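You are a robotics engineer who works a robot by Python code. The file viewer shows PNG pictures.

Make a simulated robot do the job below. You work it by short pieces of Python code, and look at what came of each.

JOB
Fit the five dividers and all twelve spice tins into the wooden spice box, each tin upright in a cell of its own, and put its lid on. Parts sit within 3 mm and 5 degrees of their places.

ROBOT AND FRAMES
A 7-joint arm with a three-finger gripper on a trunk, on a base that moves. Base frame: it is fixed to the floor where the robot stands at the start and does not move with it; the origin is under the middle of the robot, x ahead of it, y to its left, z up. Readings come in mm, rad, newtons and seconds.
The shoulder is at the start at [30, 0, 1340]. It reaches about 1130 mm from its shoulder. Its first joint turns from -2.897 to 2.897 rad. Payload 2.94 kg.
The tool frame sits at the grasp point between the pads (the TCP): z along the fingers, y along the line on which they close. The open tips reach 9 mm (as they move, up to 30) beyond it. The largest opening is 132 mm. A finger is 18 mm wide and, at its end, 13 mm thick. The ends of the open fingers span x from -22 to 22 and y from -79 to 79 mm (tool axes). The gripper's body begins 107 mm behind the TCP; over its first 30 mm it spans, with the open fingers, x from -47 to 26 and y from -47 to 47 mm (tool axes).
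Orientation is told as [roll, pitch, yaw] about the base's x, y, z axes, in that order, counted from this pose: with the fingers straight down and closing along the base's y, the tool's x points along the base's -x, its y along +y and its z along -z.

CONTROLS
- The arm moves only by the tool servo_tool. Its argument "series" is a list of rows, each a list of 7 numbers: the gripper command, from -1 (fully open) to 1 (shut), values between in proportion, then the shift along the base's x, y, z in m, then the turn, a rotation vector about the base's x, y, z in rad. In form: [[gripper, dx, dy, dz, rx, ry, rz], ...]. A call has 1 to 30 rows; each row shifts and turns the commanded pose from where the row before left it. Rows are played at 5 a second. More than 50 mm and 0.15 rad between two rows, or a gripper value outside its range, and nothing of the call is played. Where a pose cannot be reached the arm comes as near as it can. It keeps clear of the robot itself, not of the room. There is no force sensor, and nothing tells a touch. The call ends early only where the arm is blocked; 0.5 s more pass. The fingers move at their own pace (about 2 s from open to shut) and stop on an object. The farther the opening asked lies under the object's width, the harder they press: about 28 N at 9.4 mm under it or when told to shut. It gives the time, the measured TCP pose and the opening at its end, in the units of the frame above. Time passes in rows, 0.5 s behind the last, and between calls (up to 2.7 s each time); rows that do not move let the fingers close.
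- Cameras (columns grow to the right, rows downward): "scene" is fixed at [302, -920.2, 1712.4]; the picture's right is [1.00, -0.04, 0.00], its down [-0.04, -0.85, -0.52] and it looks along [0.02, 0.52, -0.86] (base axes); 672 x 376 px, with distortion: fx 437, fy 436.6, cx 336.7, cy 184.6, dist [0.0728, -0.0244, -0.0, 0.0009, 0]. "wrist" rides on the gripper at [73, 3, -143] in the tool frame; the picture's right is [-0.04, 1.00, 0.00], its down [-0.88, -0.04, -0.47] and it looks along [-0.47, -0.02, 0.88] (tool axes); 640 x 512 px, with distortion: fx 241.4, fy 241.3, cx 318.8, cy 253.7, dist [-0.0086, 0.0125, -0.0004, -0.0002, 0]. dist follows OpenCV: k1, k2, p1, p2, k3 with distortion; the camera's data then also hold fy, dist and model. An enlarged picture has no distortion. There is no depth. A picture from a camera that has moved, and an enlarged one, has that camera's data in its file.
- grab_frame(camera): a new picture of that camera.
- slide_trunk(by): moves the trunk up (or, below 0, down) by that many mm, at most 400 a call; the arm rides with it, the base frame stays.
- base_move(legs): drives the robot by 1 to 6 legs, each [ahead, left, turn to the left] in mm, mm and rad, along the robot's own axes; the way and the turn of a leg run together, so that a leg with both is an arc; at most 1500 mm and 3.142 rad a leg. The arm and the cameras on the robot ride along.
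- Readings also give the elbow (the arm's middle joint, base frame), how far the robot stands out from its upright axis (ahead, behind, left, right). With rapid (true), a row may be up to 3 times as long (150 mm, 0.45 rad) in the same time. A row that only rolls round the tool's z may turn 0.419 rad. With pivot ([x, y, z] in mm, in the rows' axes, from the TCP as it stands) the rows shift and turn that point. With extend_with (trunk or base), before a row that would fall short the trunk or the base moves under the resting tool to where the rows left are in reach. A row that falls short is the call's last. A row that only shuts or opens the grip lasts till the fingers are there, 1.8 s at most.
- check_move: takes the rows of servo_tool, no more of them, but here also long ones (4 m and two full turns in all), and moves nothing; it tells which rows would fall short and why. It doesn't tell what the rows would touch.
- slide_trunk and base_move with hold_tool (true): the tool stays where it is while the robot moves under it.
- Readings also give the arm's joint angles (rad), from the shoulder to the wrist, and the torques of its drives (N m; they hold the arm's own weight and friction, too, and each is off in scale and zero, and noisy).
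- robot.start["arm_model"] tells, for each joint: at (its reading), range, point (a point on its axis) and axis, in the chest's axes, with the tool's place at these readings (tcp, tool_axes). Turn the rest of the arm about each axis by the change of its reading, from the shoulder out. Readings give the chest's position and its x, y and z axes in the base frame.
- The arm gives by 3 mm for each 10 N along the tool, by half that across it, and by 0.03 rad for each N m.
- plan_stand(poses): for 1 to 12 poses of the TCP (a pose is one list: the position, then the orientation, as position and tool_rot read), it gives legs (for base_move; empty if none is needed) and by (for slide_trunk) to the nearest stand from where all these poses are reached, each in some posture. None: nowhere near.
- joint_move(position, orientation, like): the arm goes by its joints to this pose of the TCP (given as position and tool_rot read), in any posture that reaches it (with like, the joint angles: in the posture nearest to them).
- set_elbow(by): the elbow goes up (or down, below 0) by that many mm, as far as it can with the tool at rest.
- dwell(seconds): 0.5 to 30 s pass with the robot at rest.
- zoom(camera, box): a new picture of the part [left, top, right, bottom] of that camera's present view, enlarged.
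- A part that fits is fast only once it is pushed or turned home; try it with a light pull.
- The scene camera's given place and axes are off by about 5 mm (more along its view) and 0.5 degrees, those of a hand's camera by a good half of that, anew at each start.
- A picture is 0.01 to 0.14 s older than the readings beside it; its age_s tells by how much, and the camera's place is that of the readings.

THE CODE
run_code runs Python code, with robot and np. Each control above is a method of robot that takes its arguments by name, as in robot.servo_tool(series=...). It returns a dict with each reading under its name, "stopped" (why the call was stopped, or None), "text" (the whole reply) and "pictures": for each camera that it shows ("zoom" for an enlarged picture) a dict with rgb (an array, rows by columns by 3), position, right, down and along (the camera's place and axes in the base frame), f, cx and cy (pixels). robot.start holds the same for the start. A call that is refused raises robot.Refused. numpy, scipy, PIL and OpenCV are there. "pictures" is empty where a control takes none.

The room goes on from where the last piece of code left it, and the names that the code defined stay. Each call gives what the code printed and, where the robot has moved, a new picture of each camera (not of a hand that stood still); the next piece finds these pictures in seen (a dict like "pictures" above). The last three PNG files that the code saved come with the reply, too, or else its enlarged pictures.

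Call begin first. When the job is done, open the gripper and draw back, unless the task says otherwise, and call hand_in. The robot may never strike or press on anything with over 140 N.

Request:
begin()

```text
The code runs in /workdir/runs/start0.
t: 0.0
position: [64.4, -508.7, 1152.4]
tool_rot: [0.001, 0.001, 0.0]
width: 132.2
joint angles: [1.504, 0.178, 0.475, 1.791, 0.0, 0.696, -1.504]
joint torques: [-0.22, -28.95, -15.35, -14.71, -0.04, 0.1, -0.31]
elbow: [43.5, -206.7, 1713.1]
trunk travel left (down, up): [-404.0, 136.0]
robot x, y, heading: [1.5, -1.0, -0.003]
stands out: [270.0, 270.0, 270.0, 597.0]
chest position: [1.9, -4.3, 1339.2]
chest axes: [[1.0, 0.0, -0.0008], [0.0, 1.0, 0.0028], [0.0008, -0.0028, 1.0]]
at 0 s; pictures: scene, wrist
```

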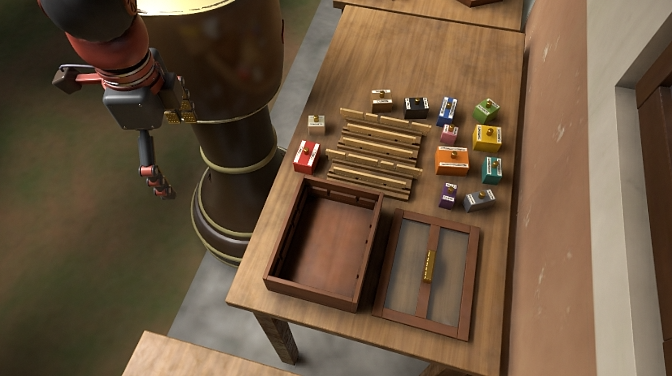

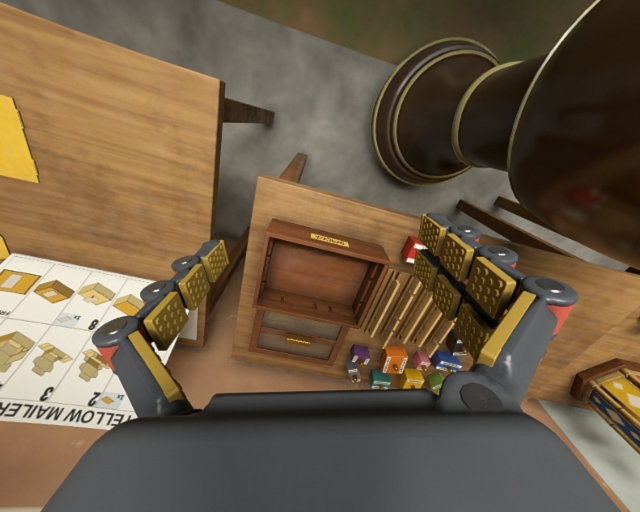

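```python
print(robot.start.keys())
for k,v in robot.start.items():
    if k not in('pictures',): print(k, v)
for c,p in robot.start['pictures'].items():
    print(c,{k:v for k,v in p.items() if k!='rgb'})
r=robot.zoom(camera='scene',box=[250,160,420,330])
r=robot.zoom(camera='scene',box=[290,90,450,220])
r=robot.zoom(camera='scene',box=[390,80,520,220])
```

```text
dict_keys(['stopped', 'text', 't', 'position', 'tool_rot', 'width', 'joint angles', 'joint torques', 'elbow', 'trunk travel left (down, up)', 'robot x, y, heading', 'stands out', 'chest position', 'chest axes', 'pictures', 'arm_model'])
stopped None
text t: 0.0
position: [64.4, -508.7, 1152.4]
tool_rot: [0.001, 0.001, 0.0]
width: 132.2
joint angles: [1.504, 0.178, 0.475, 1.791, 0.0, 0.696, -1.504]
joint torques: [-0.22, -28.95, -15.35, -14.71, -0.04, 0.1, -0.31]
elbow: [43.5, -206.7, 1713.1]
trunk travel left (down, up): [-404.0, 136.0]
robot x, y, heading: [1.5, -1.0, -0.003]
stands out: [270.0, 270.0, 270.0, 597.0]
chest position: [1.9, -4.3, 1339.2]
chest axes: [[1.0, 0.0, -0.0008], [0.0, 1.0, 0.0028], [0.0008, -0.0028, 1.0]]
t 0.0
position [64.4, -508.7, 1152.4]
tool_rot [0.001, 0.001, 0.0]
width 132.2
joint angles [1.504, 0.178, 0.475, 1.791, 0.0, 0.696, -1.504]
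joint torques [-0.22, -28.95, -15.35, -14.71, -0.04, 0.1, -0.31]
elbow [43.5, -206.7, 1713.1]
trunk travel left (down, up) [-404.0, 136.0]
robot x, y, heading [1.5, -1.0, -0.003]
stands out [270.0, 270.0, 270.0, 597.0]
chest position [1.9, -4.3, 1339.2]
chest axes [[1.0, 0.0, -0.0008], [0.0, 1.0, 0.0028], [0.0008, -0.0028, 1.0]]
arm_model {'at': [1.50412, 0.17872, 0.47456, 1.78984, -0.00035, 0.69674, -1.50378], 'range': [[-2.86234, 2.86234], [-1.46608, 2.05949], [-0.45379, 1.65806], [0.03491, 2.56563], [-2.86234, 2.86234], [-2.00713, 2.00713], [-3.00197, 3.00197]], 'point': [[29.1, 3.3, -176.9], [29.0, 3.8, 1.1], [31.5, -35.2, 221.2], [42.6, -203.3, 374.0], [50.5, -320.0, 299.9], [62.7, -500.8, 85.5], [62.7, -501.1, 15.5]], 'axis': [[0.0008, -0.0028, -1.0], [0.9978, 0.0667, 0.0006], [0.9978, 0.0667, 0.0006], [0.9978, 0.0667, 0.0006], [0.0435, -0.6438, -0.764], [0.9978, 0.0669, 0.0004], [0.0007, -0.0047, -1.0]], 'slides': [False, False, False, False, False, False, False], 'tcp': [62.8, -502.0, -182.5], 'tool_axes': [[-1.0, 0.0, -0.0007], [0.0, 1.0, -0.0047], [0.0007, -0.0047, -1.0]]}
scene {'position': array([ 302. , -920.2, 1712.4]), 'right': array([ 0.9991, -0.0419,  0.    ]), 'down': array([-0.0358, -0.855 , -0.5174]), 'along': array([ 0.0217,  0.5169, -0.8558]), 'f': 437.0, 'cx': 336.7, 'cy': 184.6, 'fy': 436.6, 'dist': array([ 0.0728, -0.0244, -0.    ,  0.0009,  0.    ]), 'model': 'radial', 'age_s': 0.085}
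wrist {'position': array([  -9.3, -504.8, 1295.6]), 'right': array([4.350e-02, 9.991e-01, 2.000e-04]), 'down': array([ 0.8788, -0.0383,  0.4756]), 'along': array([ 0.4751, -0.0205, -0.8796]), 'f': 241.4, 'cx': 318.8, 'cy': 253.7, 'fy': 241.3, 'dist': array([-0.0086,  0.0125, -0.0004, -0.0002,  0.    ]), 'model': 'radial', 'age_s': 0.03}
at 0 s; pictures: 002_zoom.png, 003_zoom.png, 004_zoom.png
```

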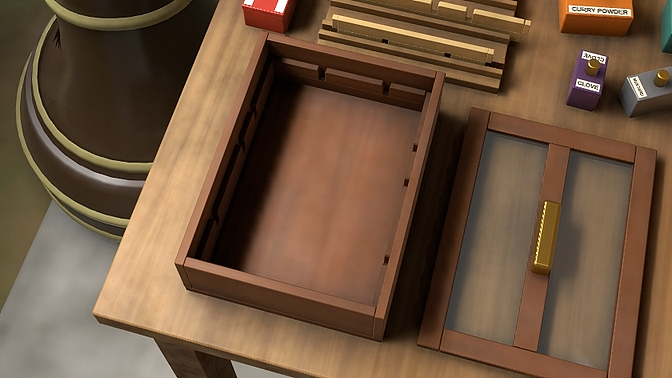

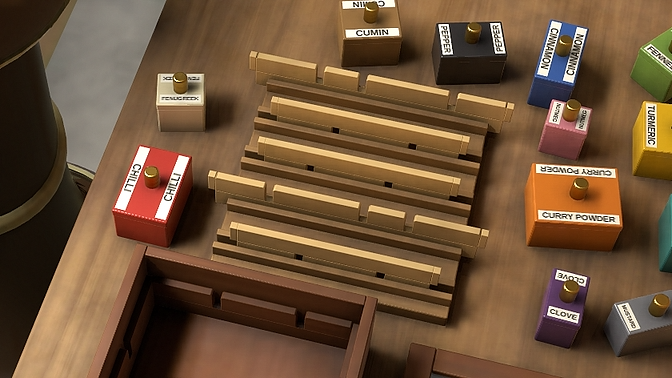

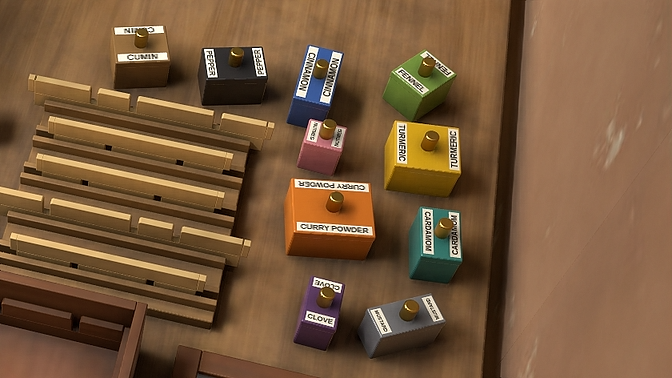

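```python
import cv2, os, pickle
from PIL import Image
from scipy.spatial.transform import Rotation as Rot
np.set_printoptions(precision=3,suppress=True,linewidth=160)
def camK(p):
    K=np.array([[p['f'],0,p['cx']],[0,p.get('fy',p['f']),p['cy']],[0,0,1.]])
    d=np.array(p['dist'],float) if 'dist' in p and p['dist'] is not None else np.zeros(5)
    return K,d
def camR(p): return np.array([p['right'],p['down'],p['along']],float)
def ray(p,uv):
    K,d=camK(p)
    n=cv2.undistortPoints(np.array(uv,float).reshape(-1,1,2),K,d).reshape(-1,2)
    v=np.c_[n,np.ones(len(n))]@camR(p)
    v/=np.linalg.norm(v,axis=1,keepdims=True)
    return v if np.ndim(uv)>1 else v[0]
def proj(p,X):
    K,d=camK(p)
    Xc=(np.array(X,float).reshape(-1,3)-p['position'])@camR(p).T
    uv,_=cv2.projectPoints(Xc,np.zeros(3),np.zeros(3),K,d)
    uv=uv.reshape(-1,2)
    return uv if np.ndim(X)>1 else uv[0]
def onz(p,uv,z):
    v=ray(p,uv); o=np.array(p['position'],float)
    if v.ndim==1: return o+v*(z-o[2])/v[2]
    return o+v*((z-o[2])/v[:,2])[:,None]
def tri(obs):
    A=np.zeros((3,3));b=np.zeros(3)
    for p,uv in obs:
        v=ray(p,uv);M=np.eye(3)-np.outer(v,v);A+=M;b+=M@p['position']
    X=np.linalg.solve(A,b)
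    return X,[float(np.linalg.norm(proj(p,X)-uv)) for p,uv in obs]
S=robot.start['pictures']['scene'];W=robot.start['pictures']['wrist']
print(tri([(S,(226,302)),(W,(258,176))]))
print(tri([(S,(263,279)),(W,(266,231))]))
print(tri([(S,(428,266)),(W,(298,341))]))
print(tri([(S,(453,154)),(W,(395,358))]))
r=robot.zoom(camera='wrist',box=[230,190,480,400])
print({k:v for k,v in r['pictures']['zoom'].items() if k!='rgb'})
print(os.getcwd(), os.listdir('.'))
```

```text
(array([  79.406, -636.795,  777.446]), [1.343475584218701, 1.3951442403146115])
(array([ 168.753, -618.008,  859.602]), [1.7171833010745483, 1.7524813181804315])
(array([ 512.695, -588.882,  823.817]), [2.400974634062231, 1.8860319654382933])
(array([ 617.897, -301.893,  811.719]), [1.0321917945495138, 0.9507875672211312])
{'position': array([  -9.3, -504.8, 1295.6]), 'right': array([0.043, 0.999, 0.   ]), 'down': array([ 0.879, -0.038,  0.476]), 'along': array([ 0.475, -0.021, -0.88 ]), 'f': 587.2, 'cx': 231.6, 'cy': 155.0, 'age_s': 0.03}
/workdir/runs/start0 ['now.json', '.link', '.new', '.mark', '.shown', 'printed.txt', 'pics']
at 0 s; pictures: 005_zoom.png
```

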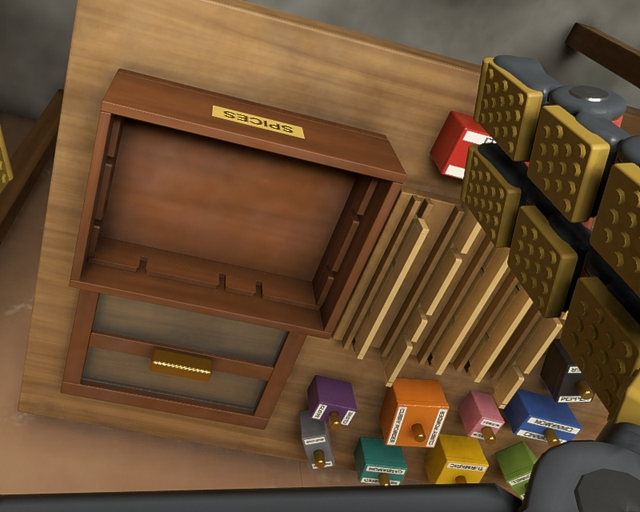

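```python
R0=np.diag([-1.,1,-1])
def rpy2R(rpy): return Rot.from_euler('xyz',rpy).as_matrix()@R0
def R2rpy(R): return Rot.from_matrix(R@R0).as_euler('xyz')
ST={'last':robot.start,'g':-1.0}
def upd(r):
    if 'position' in r: ST['last']=r
    return r
def pose():
    r=ST['last']; return np.array(r['position'],float),rpy2R(r['tool_rot'])
def brief(r=None):
    r=r or ST['last']
    print('t',r['t'],'pos',r['position'],'rot',r['tool_rot'],'w',r['width'],'stop',r['stopped'],'q',r['joint angles'])
def rows_between(p0,Ra,p1,Rb,g,step=45,astep=0.14,nmin=1):
    dp=np.array(p1,float)-p0; rv=Rot.from_matrix(Rb@Ra.T).as_rotvec()
    n=max(nmin,int(np.ceil(np.linalg.norm(dp)/step)),int(np.ceil(np.linalg.norm(rv)/astep)))
    return [[g,*(dp/n/1000),*(rv/n)] for _ in range(n)]
def play(rows,**kw):
    r=None
    for i in range(0,len(rows),30):
        r=upd(robot.servo_tool(series=[[float(x) for x in row] for row in rows[i:i+30]],**kw))
        if r['stopped']:
            print('STOPPED',r['stopped']); break
    return r
def goto(p,rpy=None,step=45,astep=0.14,g=None):
    if g is not None: ST['g']=g
    p0,Ra=pose()
    Rb=Ra if rpy is None else (rpy2R(rpy) if np.ndim(rpy)==1 else rpy)
    return play(rows_between(p0,Ra,p,Rb,ST['g'],step,astep))
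VIEWS={}
def snap(name,cam='wrist'):
    r=robot.grab_frame(camera=cam); p=dict(r['pictures'][cam]); p['tcp']=pose()
    VIEWS[name]=p; return p
def zoomv(name,box,cam='wrist'):
    r=robot.zoom(camera=cam,box=[int(b) for b in box]); p=dict(r['pictures']['zoom']); p['tcp']=pose()
    VIEWS[name]=p; return p
r=goto([330,-530,1050],[0,0,-0.3]); print(r['text']); print(r.keys(), r['pictures'].keys())
```

```text
t: 2.6
position: [329.4, -529.8, 1049.0]
tool_rot: [0.002, 0.003, -0.297]
width: 132.2
joint angles: [1.059, 0.51, 0.482, 1.497, 0.002, 0.653, -0.761]
joint torques: [0.47, -37.16, -16.93, -13.49, 0.13, 0.1, -0.21]
elbow: [185.0, -277.6, 1622.3]
joints allow a turn about the tool's z of: [3.665, -2.094]
trunk travel left (down, up): [-404.0, 136.0]
robot x, y, heading: [1.5, -1.0, -0.003]
stands out: [391.0, 270.0, 270.0, 616.0]
chest position: [4.5, -4.6, 1339.3]
chest axes: [[1.0, 0.0001, -0.0031], [-0.0001, 1.0, 0.0035], [0.0031, -0.0035, 1.0]]
dict_keys(['stopped', 'text', 't', 'position', 'tool_rot', 'width', 'joint angles', 'joint torques', 'elbow', "joints allow a turn about the tool's z of", 'trunk travel left (down, up)', 'robot x, y, heading', 'stands out', 'chest position', 'chest axes', 'pictures']) dict_keys([])
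at 3 s; pictures: scene, wrist
```

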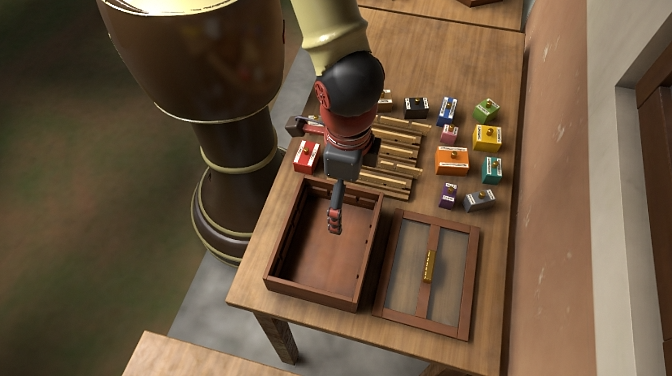

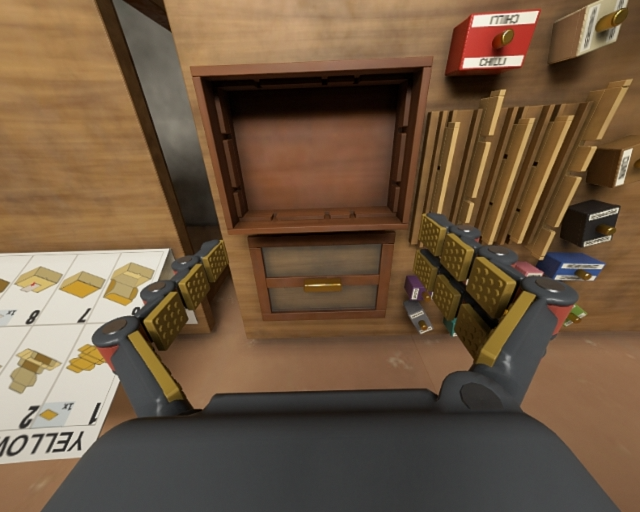

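```python
import time
def hires(name,box,fac=3,cam='wrist'):
    W0,H0=(640,512) if cam=='wrist' else (672,376)
    tw,th=W0/fac,H0/fac
    l,t,rr,b=box
    nx=max(1,int(np.ceil((rr-l-8)/(tw-8))));ny=max(1,int(np.ceil((b-t-8)/(th-8))))
    xs=np.linspace(l,rr-tw,nx) if nx>1 else [np.clip((l+rr-tw)/2,0,W0-tw)]
    ys=np.linspace(t,b-th,ny) if ny>1 else [np.clip((t+b-th)/2,0,H0-th)]
    tiles=[]
    for y in ys:
        for x in xs:
            r=robot.zoom(camera=cam,box=[int(round(x)),int(round(y)),int(round(x))+int(tw),int(round(y))+int(th)])
            tiles.append(r['pictures']['zoom'])
    f=tiles[0]['f']
    x0=min(-q['cx']*f/q['f'] for q in tiles);y0=min(-q['cy']*f/q['f'] for q in tiles)
    x1=max((q['rgb'].shape[1]-q['cx'])*f/q['f'] for q in tiles);y1=max((q['rgb'].shape[0]-q['cy'])*f/q['f'] for q in tiles)
    Wd,Hd=int(round(x1-x0)),int(round(y1-y0))
    acc=np.zeros((Hd,Wd,3),np.float32);ws=np.zeros((Hd,Wd),np.float32)
    for q in tiles:
        s=f/q['f'];M=np.array([[s,0,-x0-s*q['cx']],[0,s,-y0-s*q['cy']]])
        h,w=q['rgb'].shape[:2]
        wt=np.minimum.outer(np.minimum(np.arange(h)+.5,h-.5-np.arange(h)),np.minimum(np.arange(w)+.5,w-.5-np.arange(w))).astype(np.float32)
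        wt=np.minimum(wt,20)**2
        wi=cv2.warpAffine(wt,M,(Wd,Hd))
        acc+=cv2.warpAffine(q['rgb'].astype(np.float32),M,(Wd,Hd),flags=cv2.INTER_CUBIC,borderMode=cv2.BORDER_REPLICATE)*wi[...,None];ws+=wi
    p={k:np.array(tiles[0][k]) for k in('position','right','down','along')}
    p.update(f=f,cx=-x0,cy=-y0,rgb=np.clip(acc/np.maximum(ws,1e-6)[...,None],0,255).astype(np.uint8),tcp=pose(),cam=cam,q=ST['last']['joint angles'])
    VIEWS[name]=p;return p
def save(img,fn): Image.fromarray(np.ascontiguousarray(img)).save(fn)
t0=time.time()
p=hires('b0',[170,30,460,330],3)
print(time.time()-t0,p['rgb'].shape,p['f'],p['cx'],p['cy'])
save(p['rgb'],'b0.png')
r=upd(robot.dwell(seconds=0.5));brief()
```

```text
5.011628866195679 (899, 872, 3) 724.8 447.2085047632196 671.6633439182659
t 3.2 pos [329.4, -530.0, 1048.9] rot [0.004, 0.003, -0.297] w 132.2 stop None q [1.059, 0.51, 0.482, 1.497, 0.002, 0.653, -0.761]
at 3 s; pictures: scene, wrist, b0.png
```

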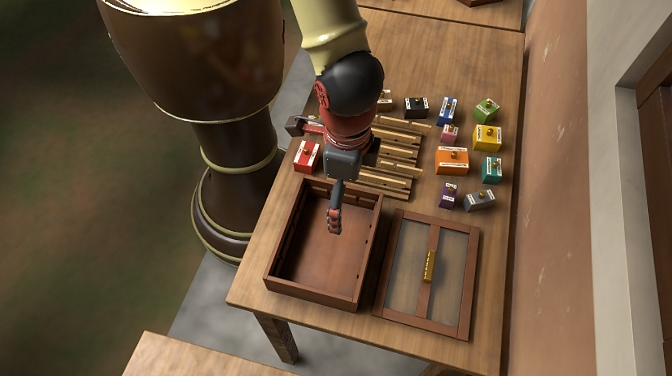

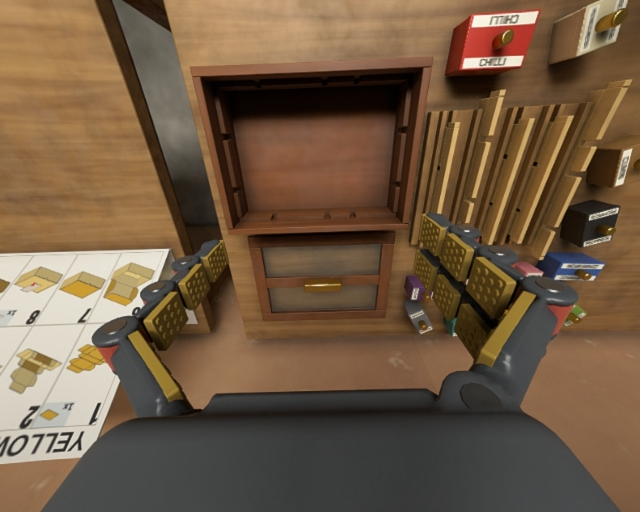

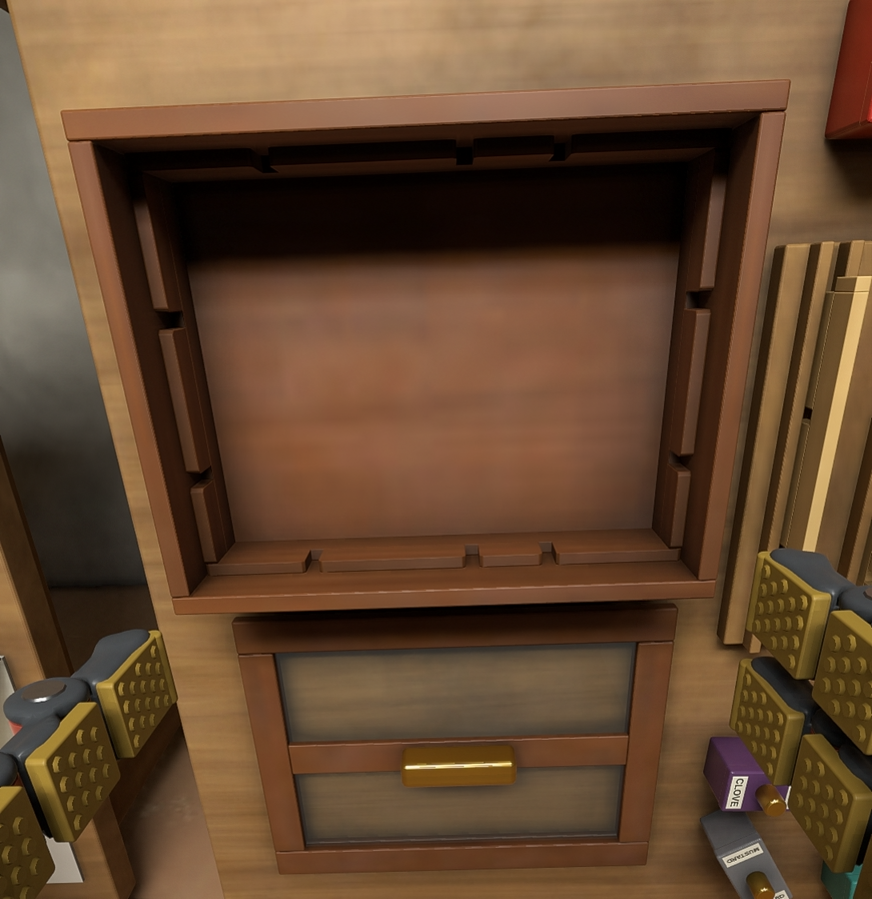

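```python
print(onz(S,[(497,376),(525,35),(226,302),(345,5)],775))
p=hires('v0',[160,0,640,340],3)
goto([420,-320,1020],[0,0,-0.3]);brief()
p=hires('v1',[60,0,600,340],3);save(p['rgb'],'v1.png')
goto([610,-300,1000],[0,0,-0.3]);brief()
p=hires('v2',[60,0,600,340],3);save(p['rgb'],'v2.png')
```

```text
[[ 619.398 -803.005  775.   ]
 [ 928.216  160.824  775.   ]
 [  76.707 -637.63   775.   ]
 [ 381.706  334.559  775.   ]]
t 4.9 pos [418.3, -319.6, 1020.9] rot [-0.005, 0.001, -0.305] w 132.2 stop None q [0.688, 0.344, 0.611, 1.738, -0.009, 0.443, -0.377]
t 6.7 pos [611.5, -299.9, 1002.1] rot [0.003, -0.003, -0.304] w 132.2 stop None q [0.48, 0.667, 0.471, 1.333, 0.009, 0.663, -0.185]
at 7 s; pictures: scene, wrist, v1.png, v2.png
```

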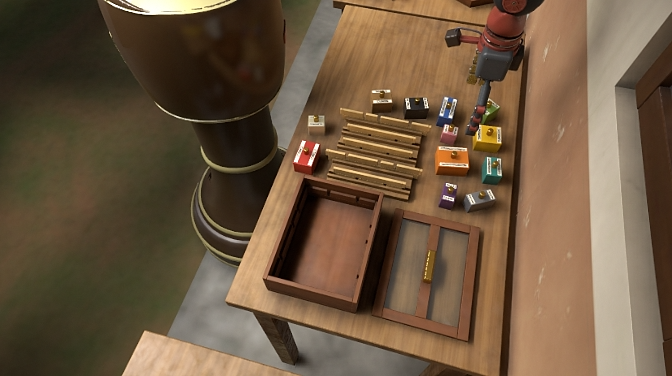

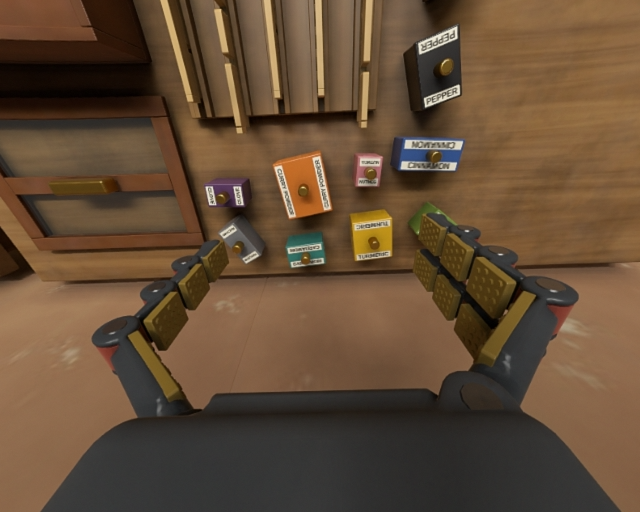

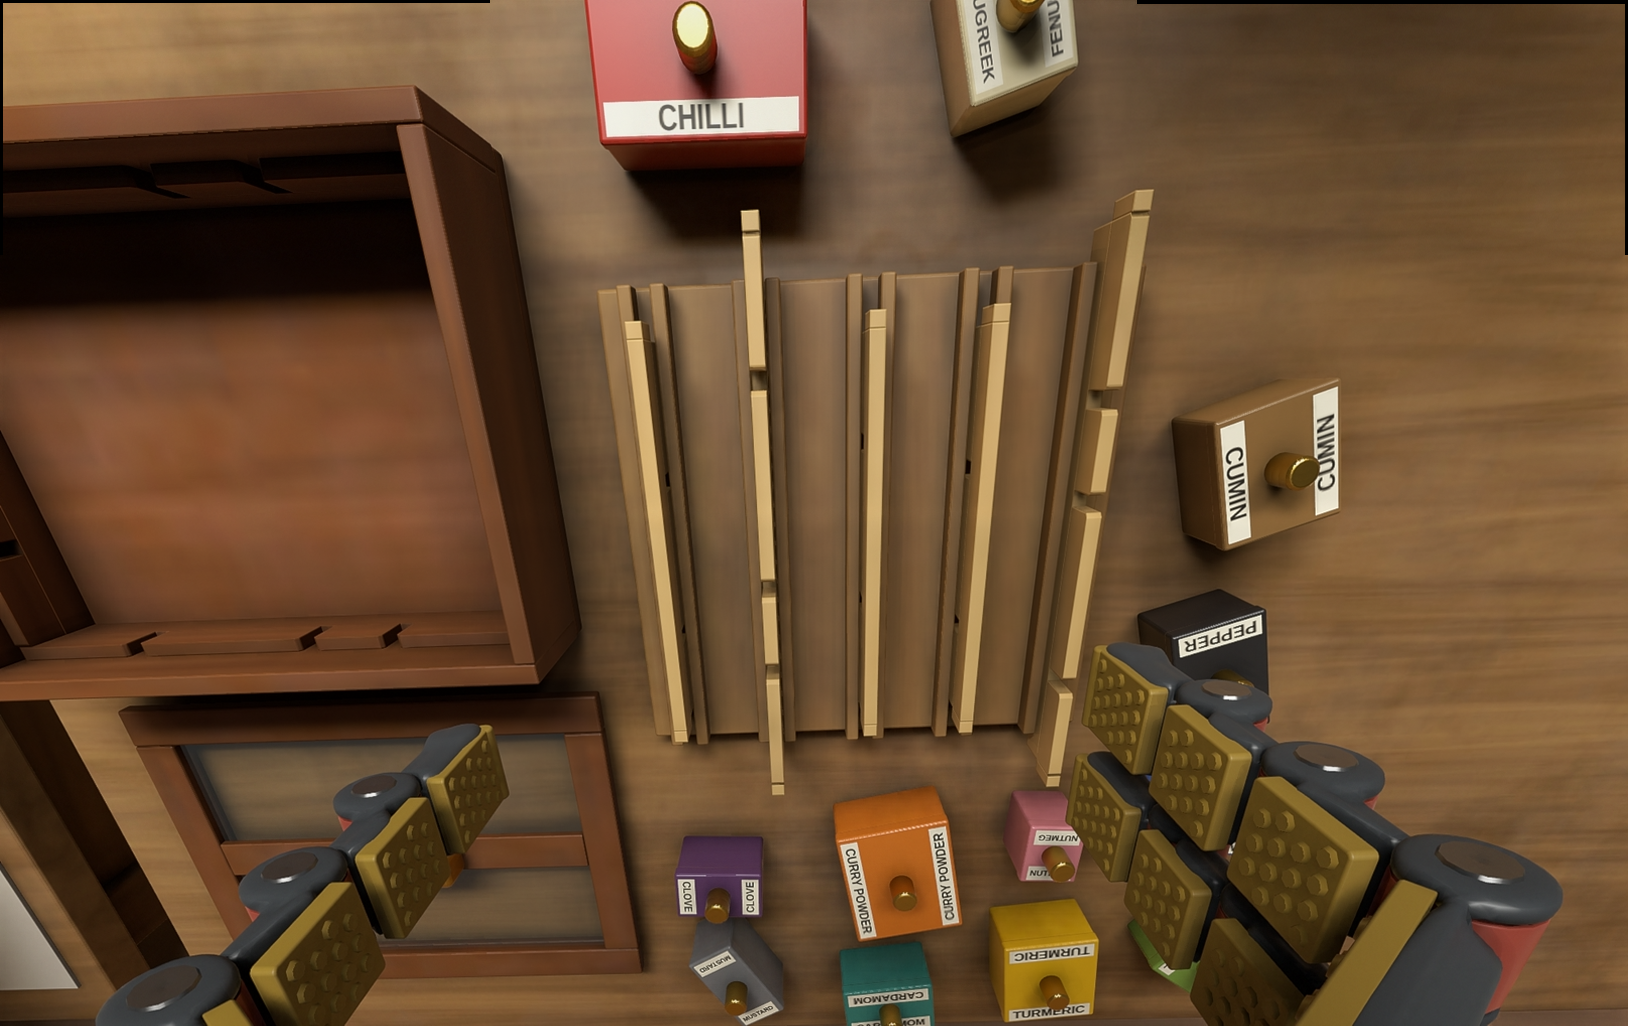

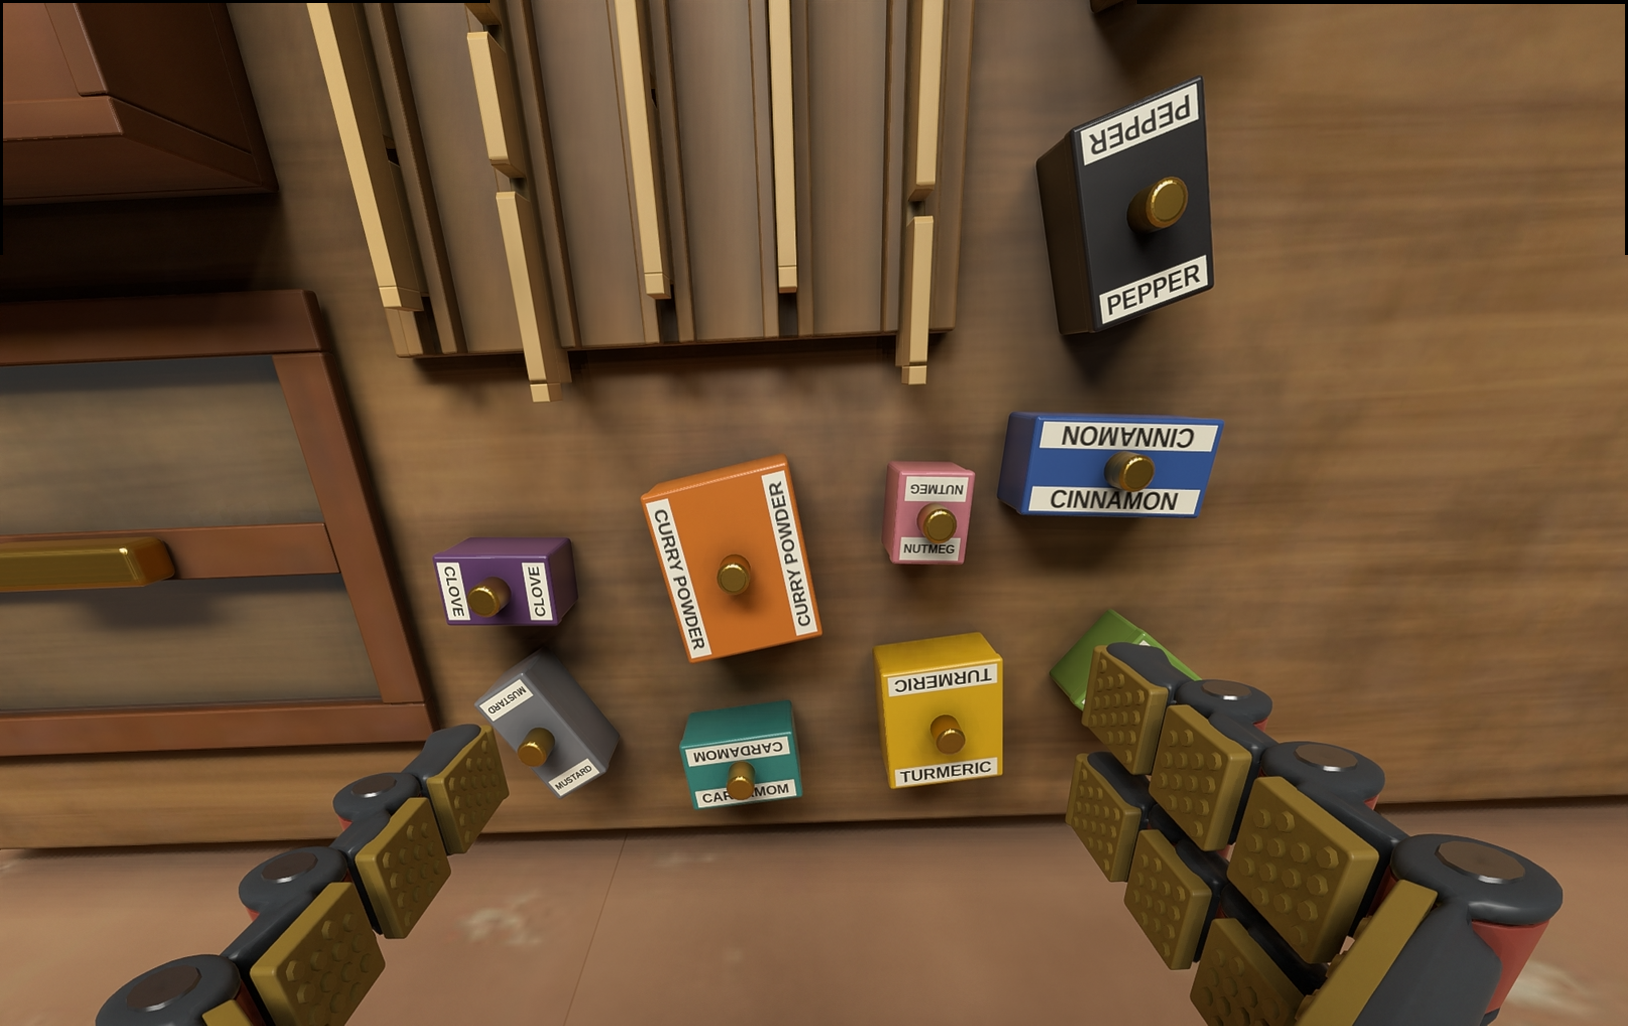

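```python
goto([600,-290,1000],[0,0,-1.87]);brief()
p=hires('v3',[60,0,600,340],3);save(p['rgb'],'v3.png')
goto([400,-230,1000],[0,0,-1.87]);brief()
p=hires('v4',[60,0,600,340],3);save(p['rgb'],'v4.png')
goto([320,-540,1000],[0,0,-1.87]);brief()
p=hires('v5',[60,0,600,340],3);save(p['rgb'],'v5.png')
```

```text
t 9.8 pos [599.8, -290.9, 998.7] rot [-0.001, -0.002, -1.866] w 132.2 stop None q [0.473, 0.634, 0.499, 1.37, -0.002, 0.634, 1.393]
t 11.3 pos [398.6, -228.7, 1000.7] rot [0.005, -0.002, -1.866] w 132.2 stop None q [0.557, 0.251, 0.71, 1.868, 0.002, 0.304, 1.307]
t 14.1 pos [320.9, -539.1, 1000.4] rot [0.0, 0.001, -1.873] w 132.2 stop None q [1.077, 0.572, 0.543, 1.429, -0.002, 0.593, 0.798]
at 14 s; pictures: scene, wrist, v3.png, v4.png, v5.png
```

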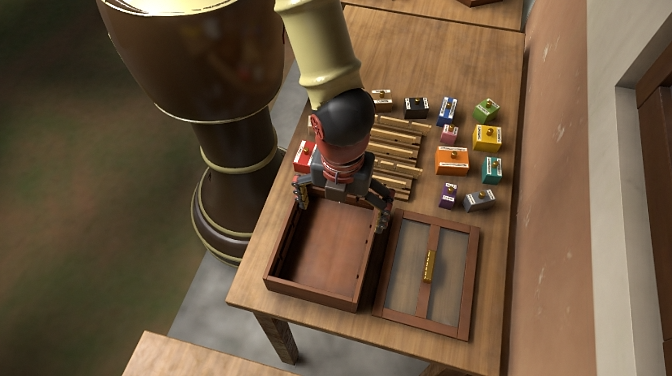

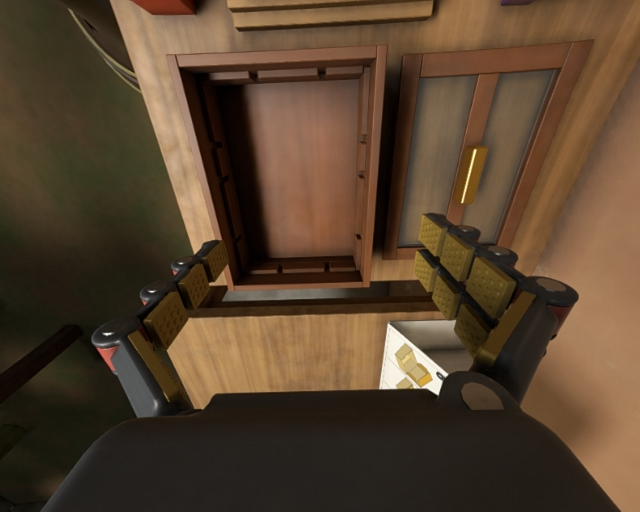

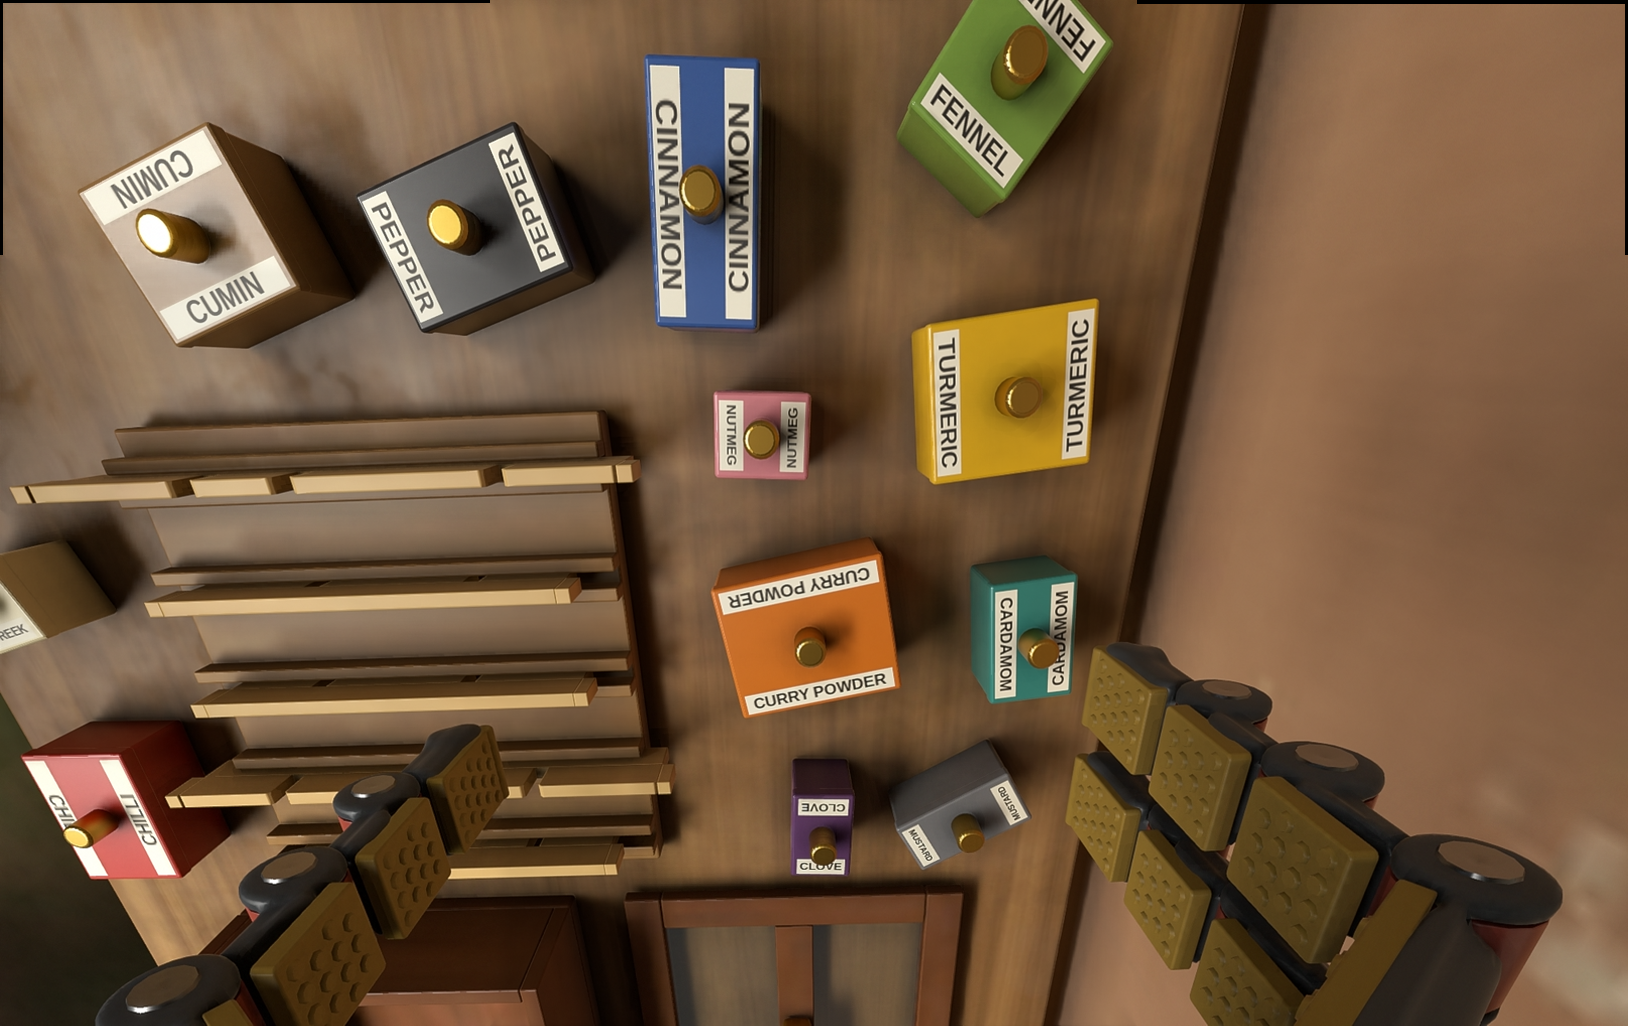

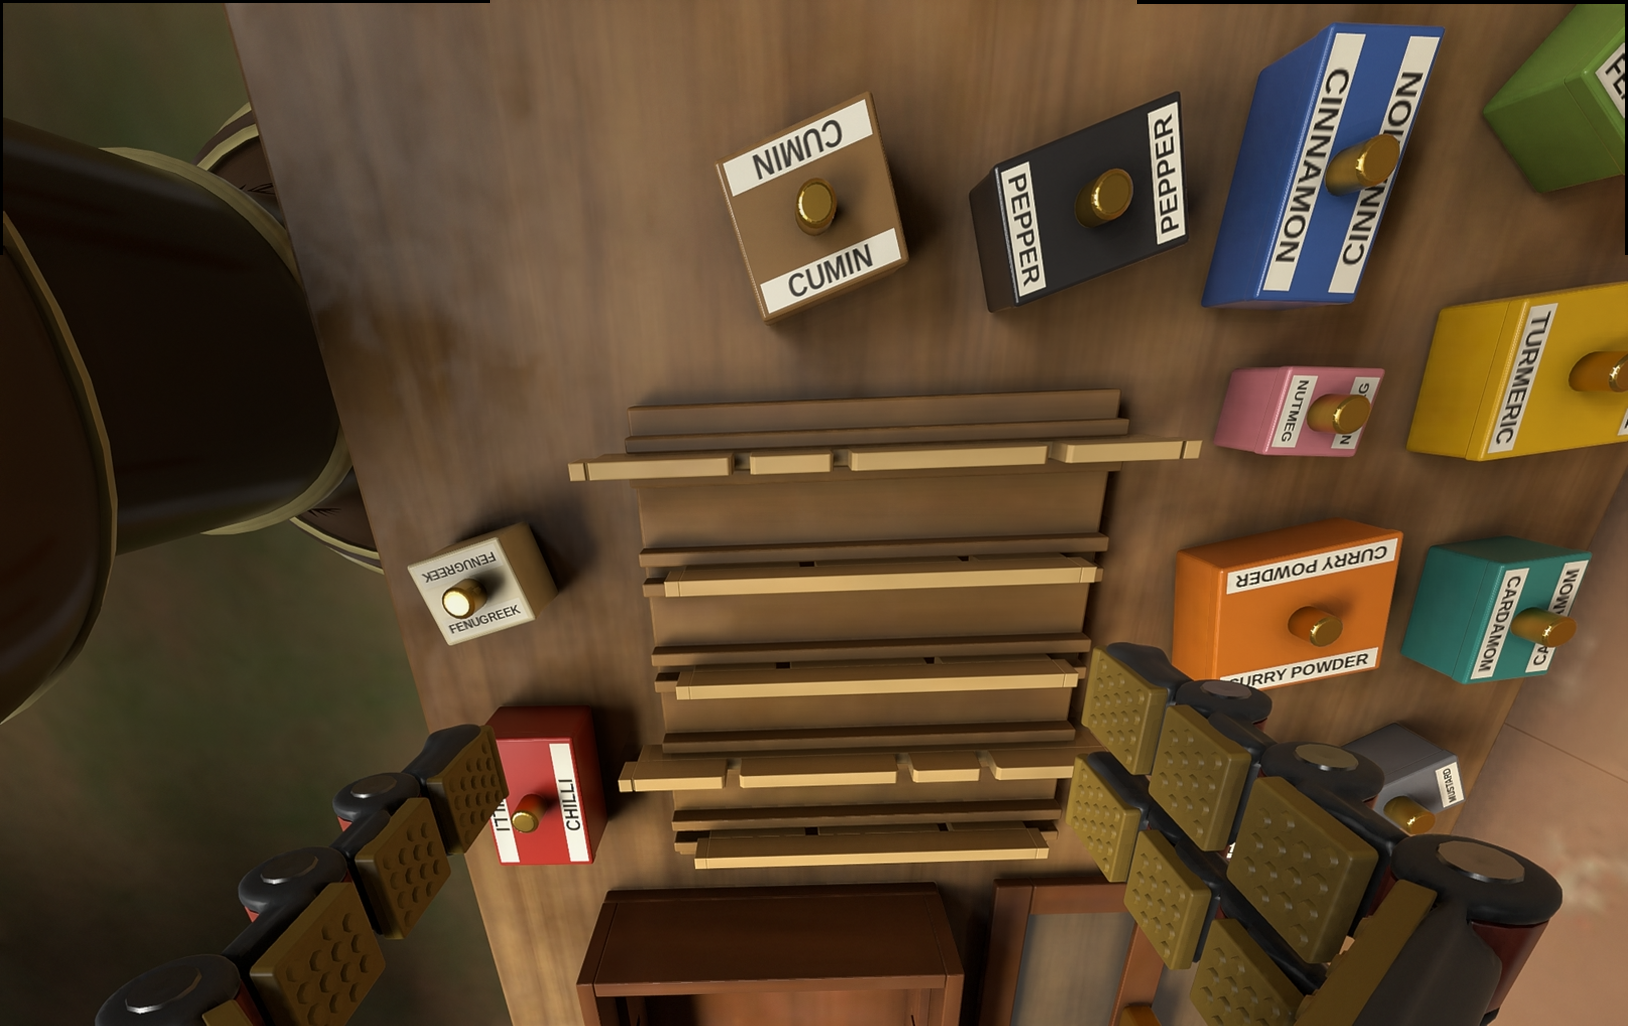

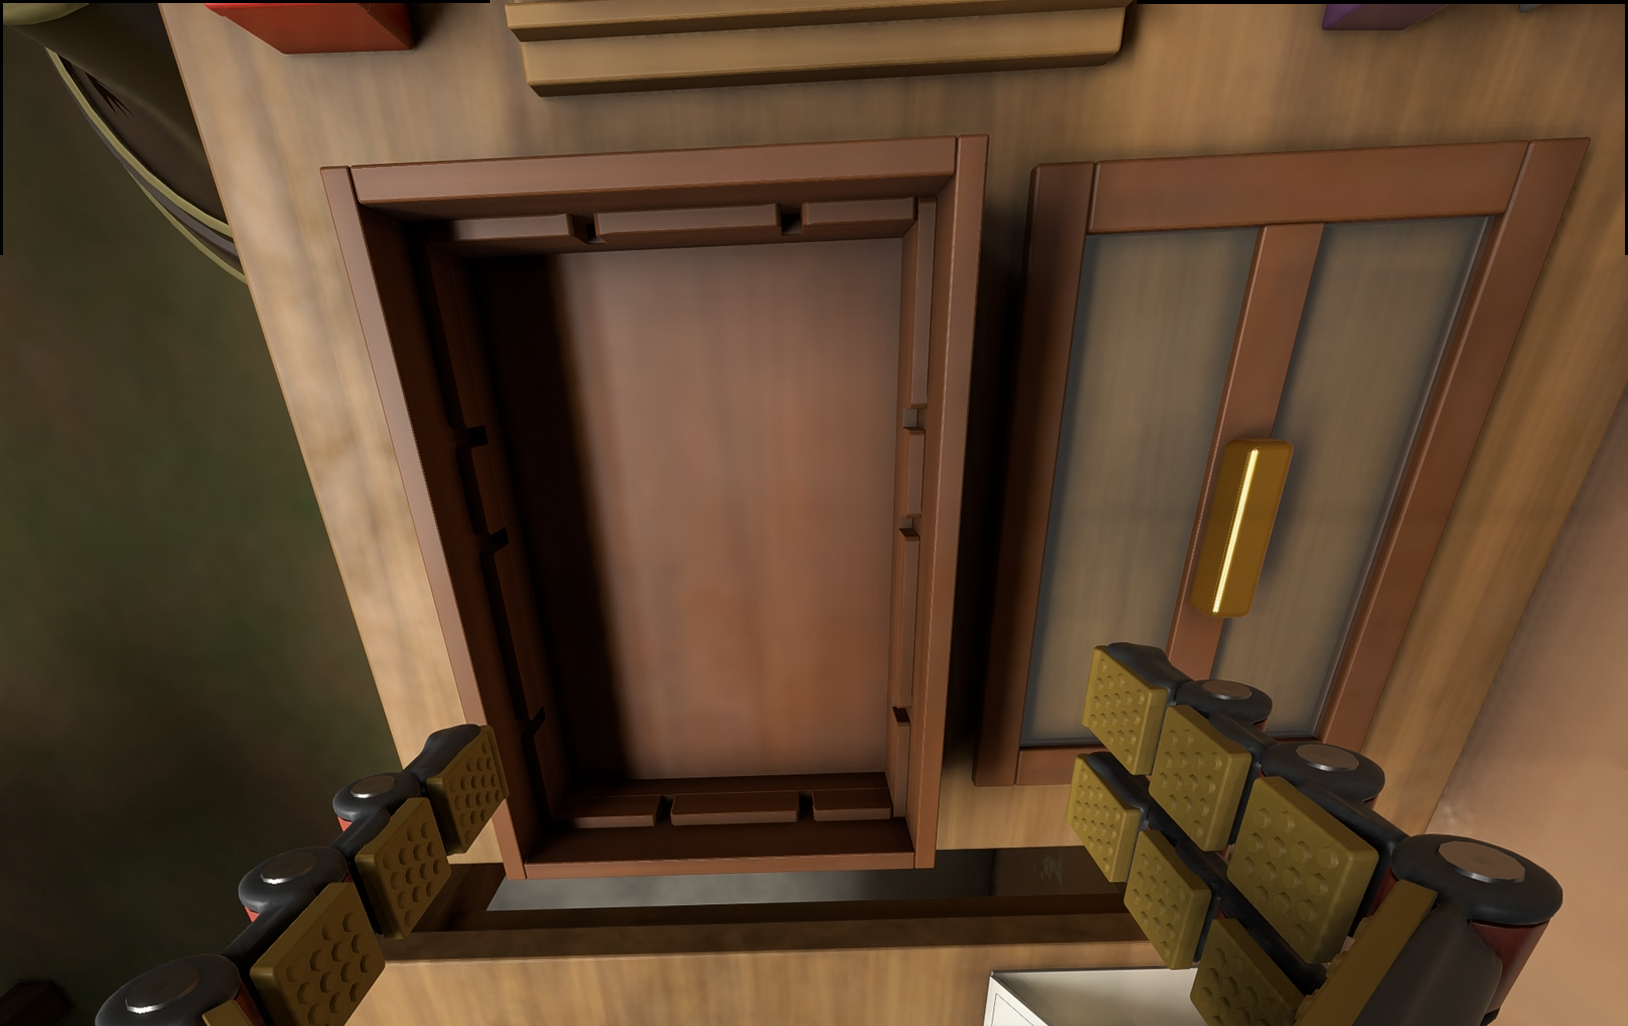

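```python
goto([290,-530,1000],[0,0,-3.0]);
goto([290,-530,1000],[0,0,-3.44]);brief()
p=hires('v6',[60,0,600,340],3);save(p['rgb'],'v6.png')
goto([350,-480,1020],[0,0,-1.2]);
goto([380,-420,1000],[0,0,1.27]);brief()
p=hires('v7',[60,0,600,340],3);save(p['rgb'],'v7.png')
goto([620,-230,1010],[0,0,1.27]);brief()
p=hires('v8',[60,0,600,340],3);save(p['rgb'],'v8.png')
```

```text
t 17.5 pos [291.3, -529.9, 1001.9] rot [-0.001, -0.004, 2.842] w 132.2 stop None q [1.114, 0.522, 0.571, 1.484, -0.003, 0.562, 2.332]
t 25.2 pos [380.0, -420.0, 1001.7] rot [0.007, 0.001, 1.272] w 132.2 stop None q [0.876, 0.443, 0.634, 1.578, -0.005, 0.49, -2.142]
t 27.2 pos [619.1, -229.6, 1009.1] rot [0.003, 0.001, 1.263] w 132.2 stop None q [0.375, 0.597, 0.538, 1.365, -0.002, 0.641, -1.637]
at 27 s; pictures: scene, wrist, v6.png, v7.png, v8.png
```

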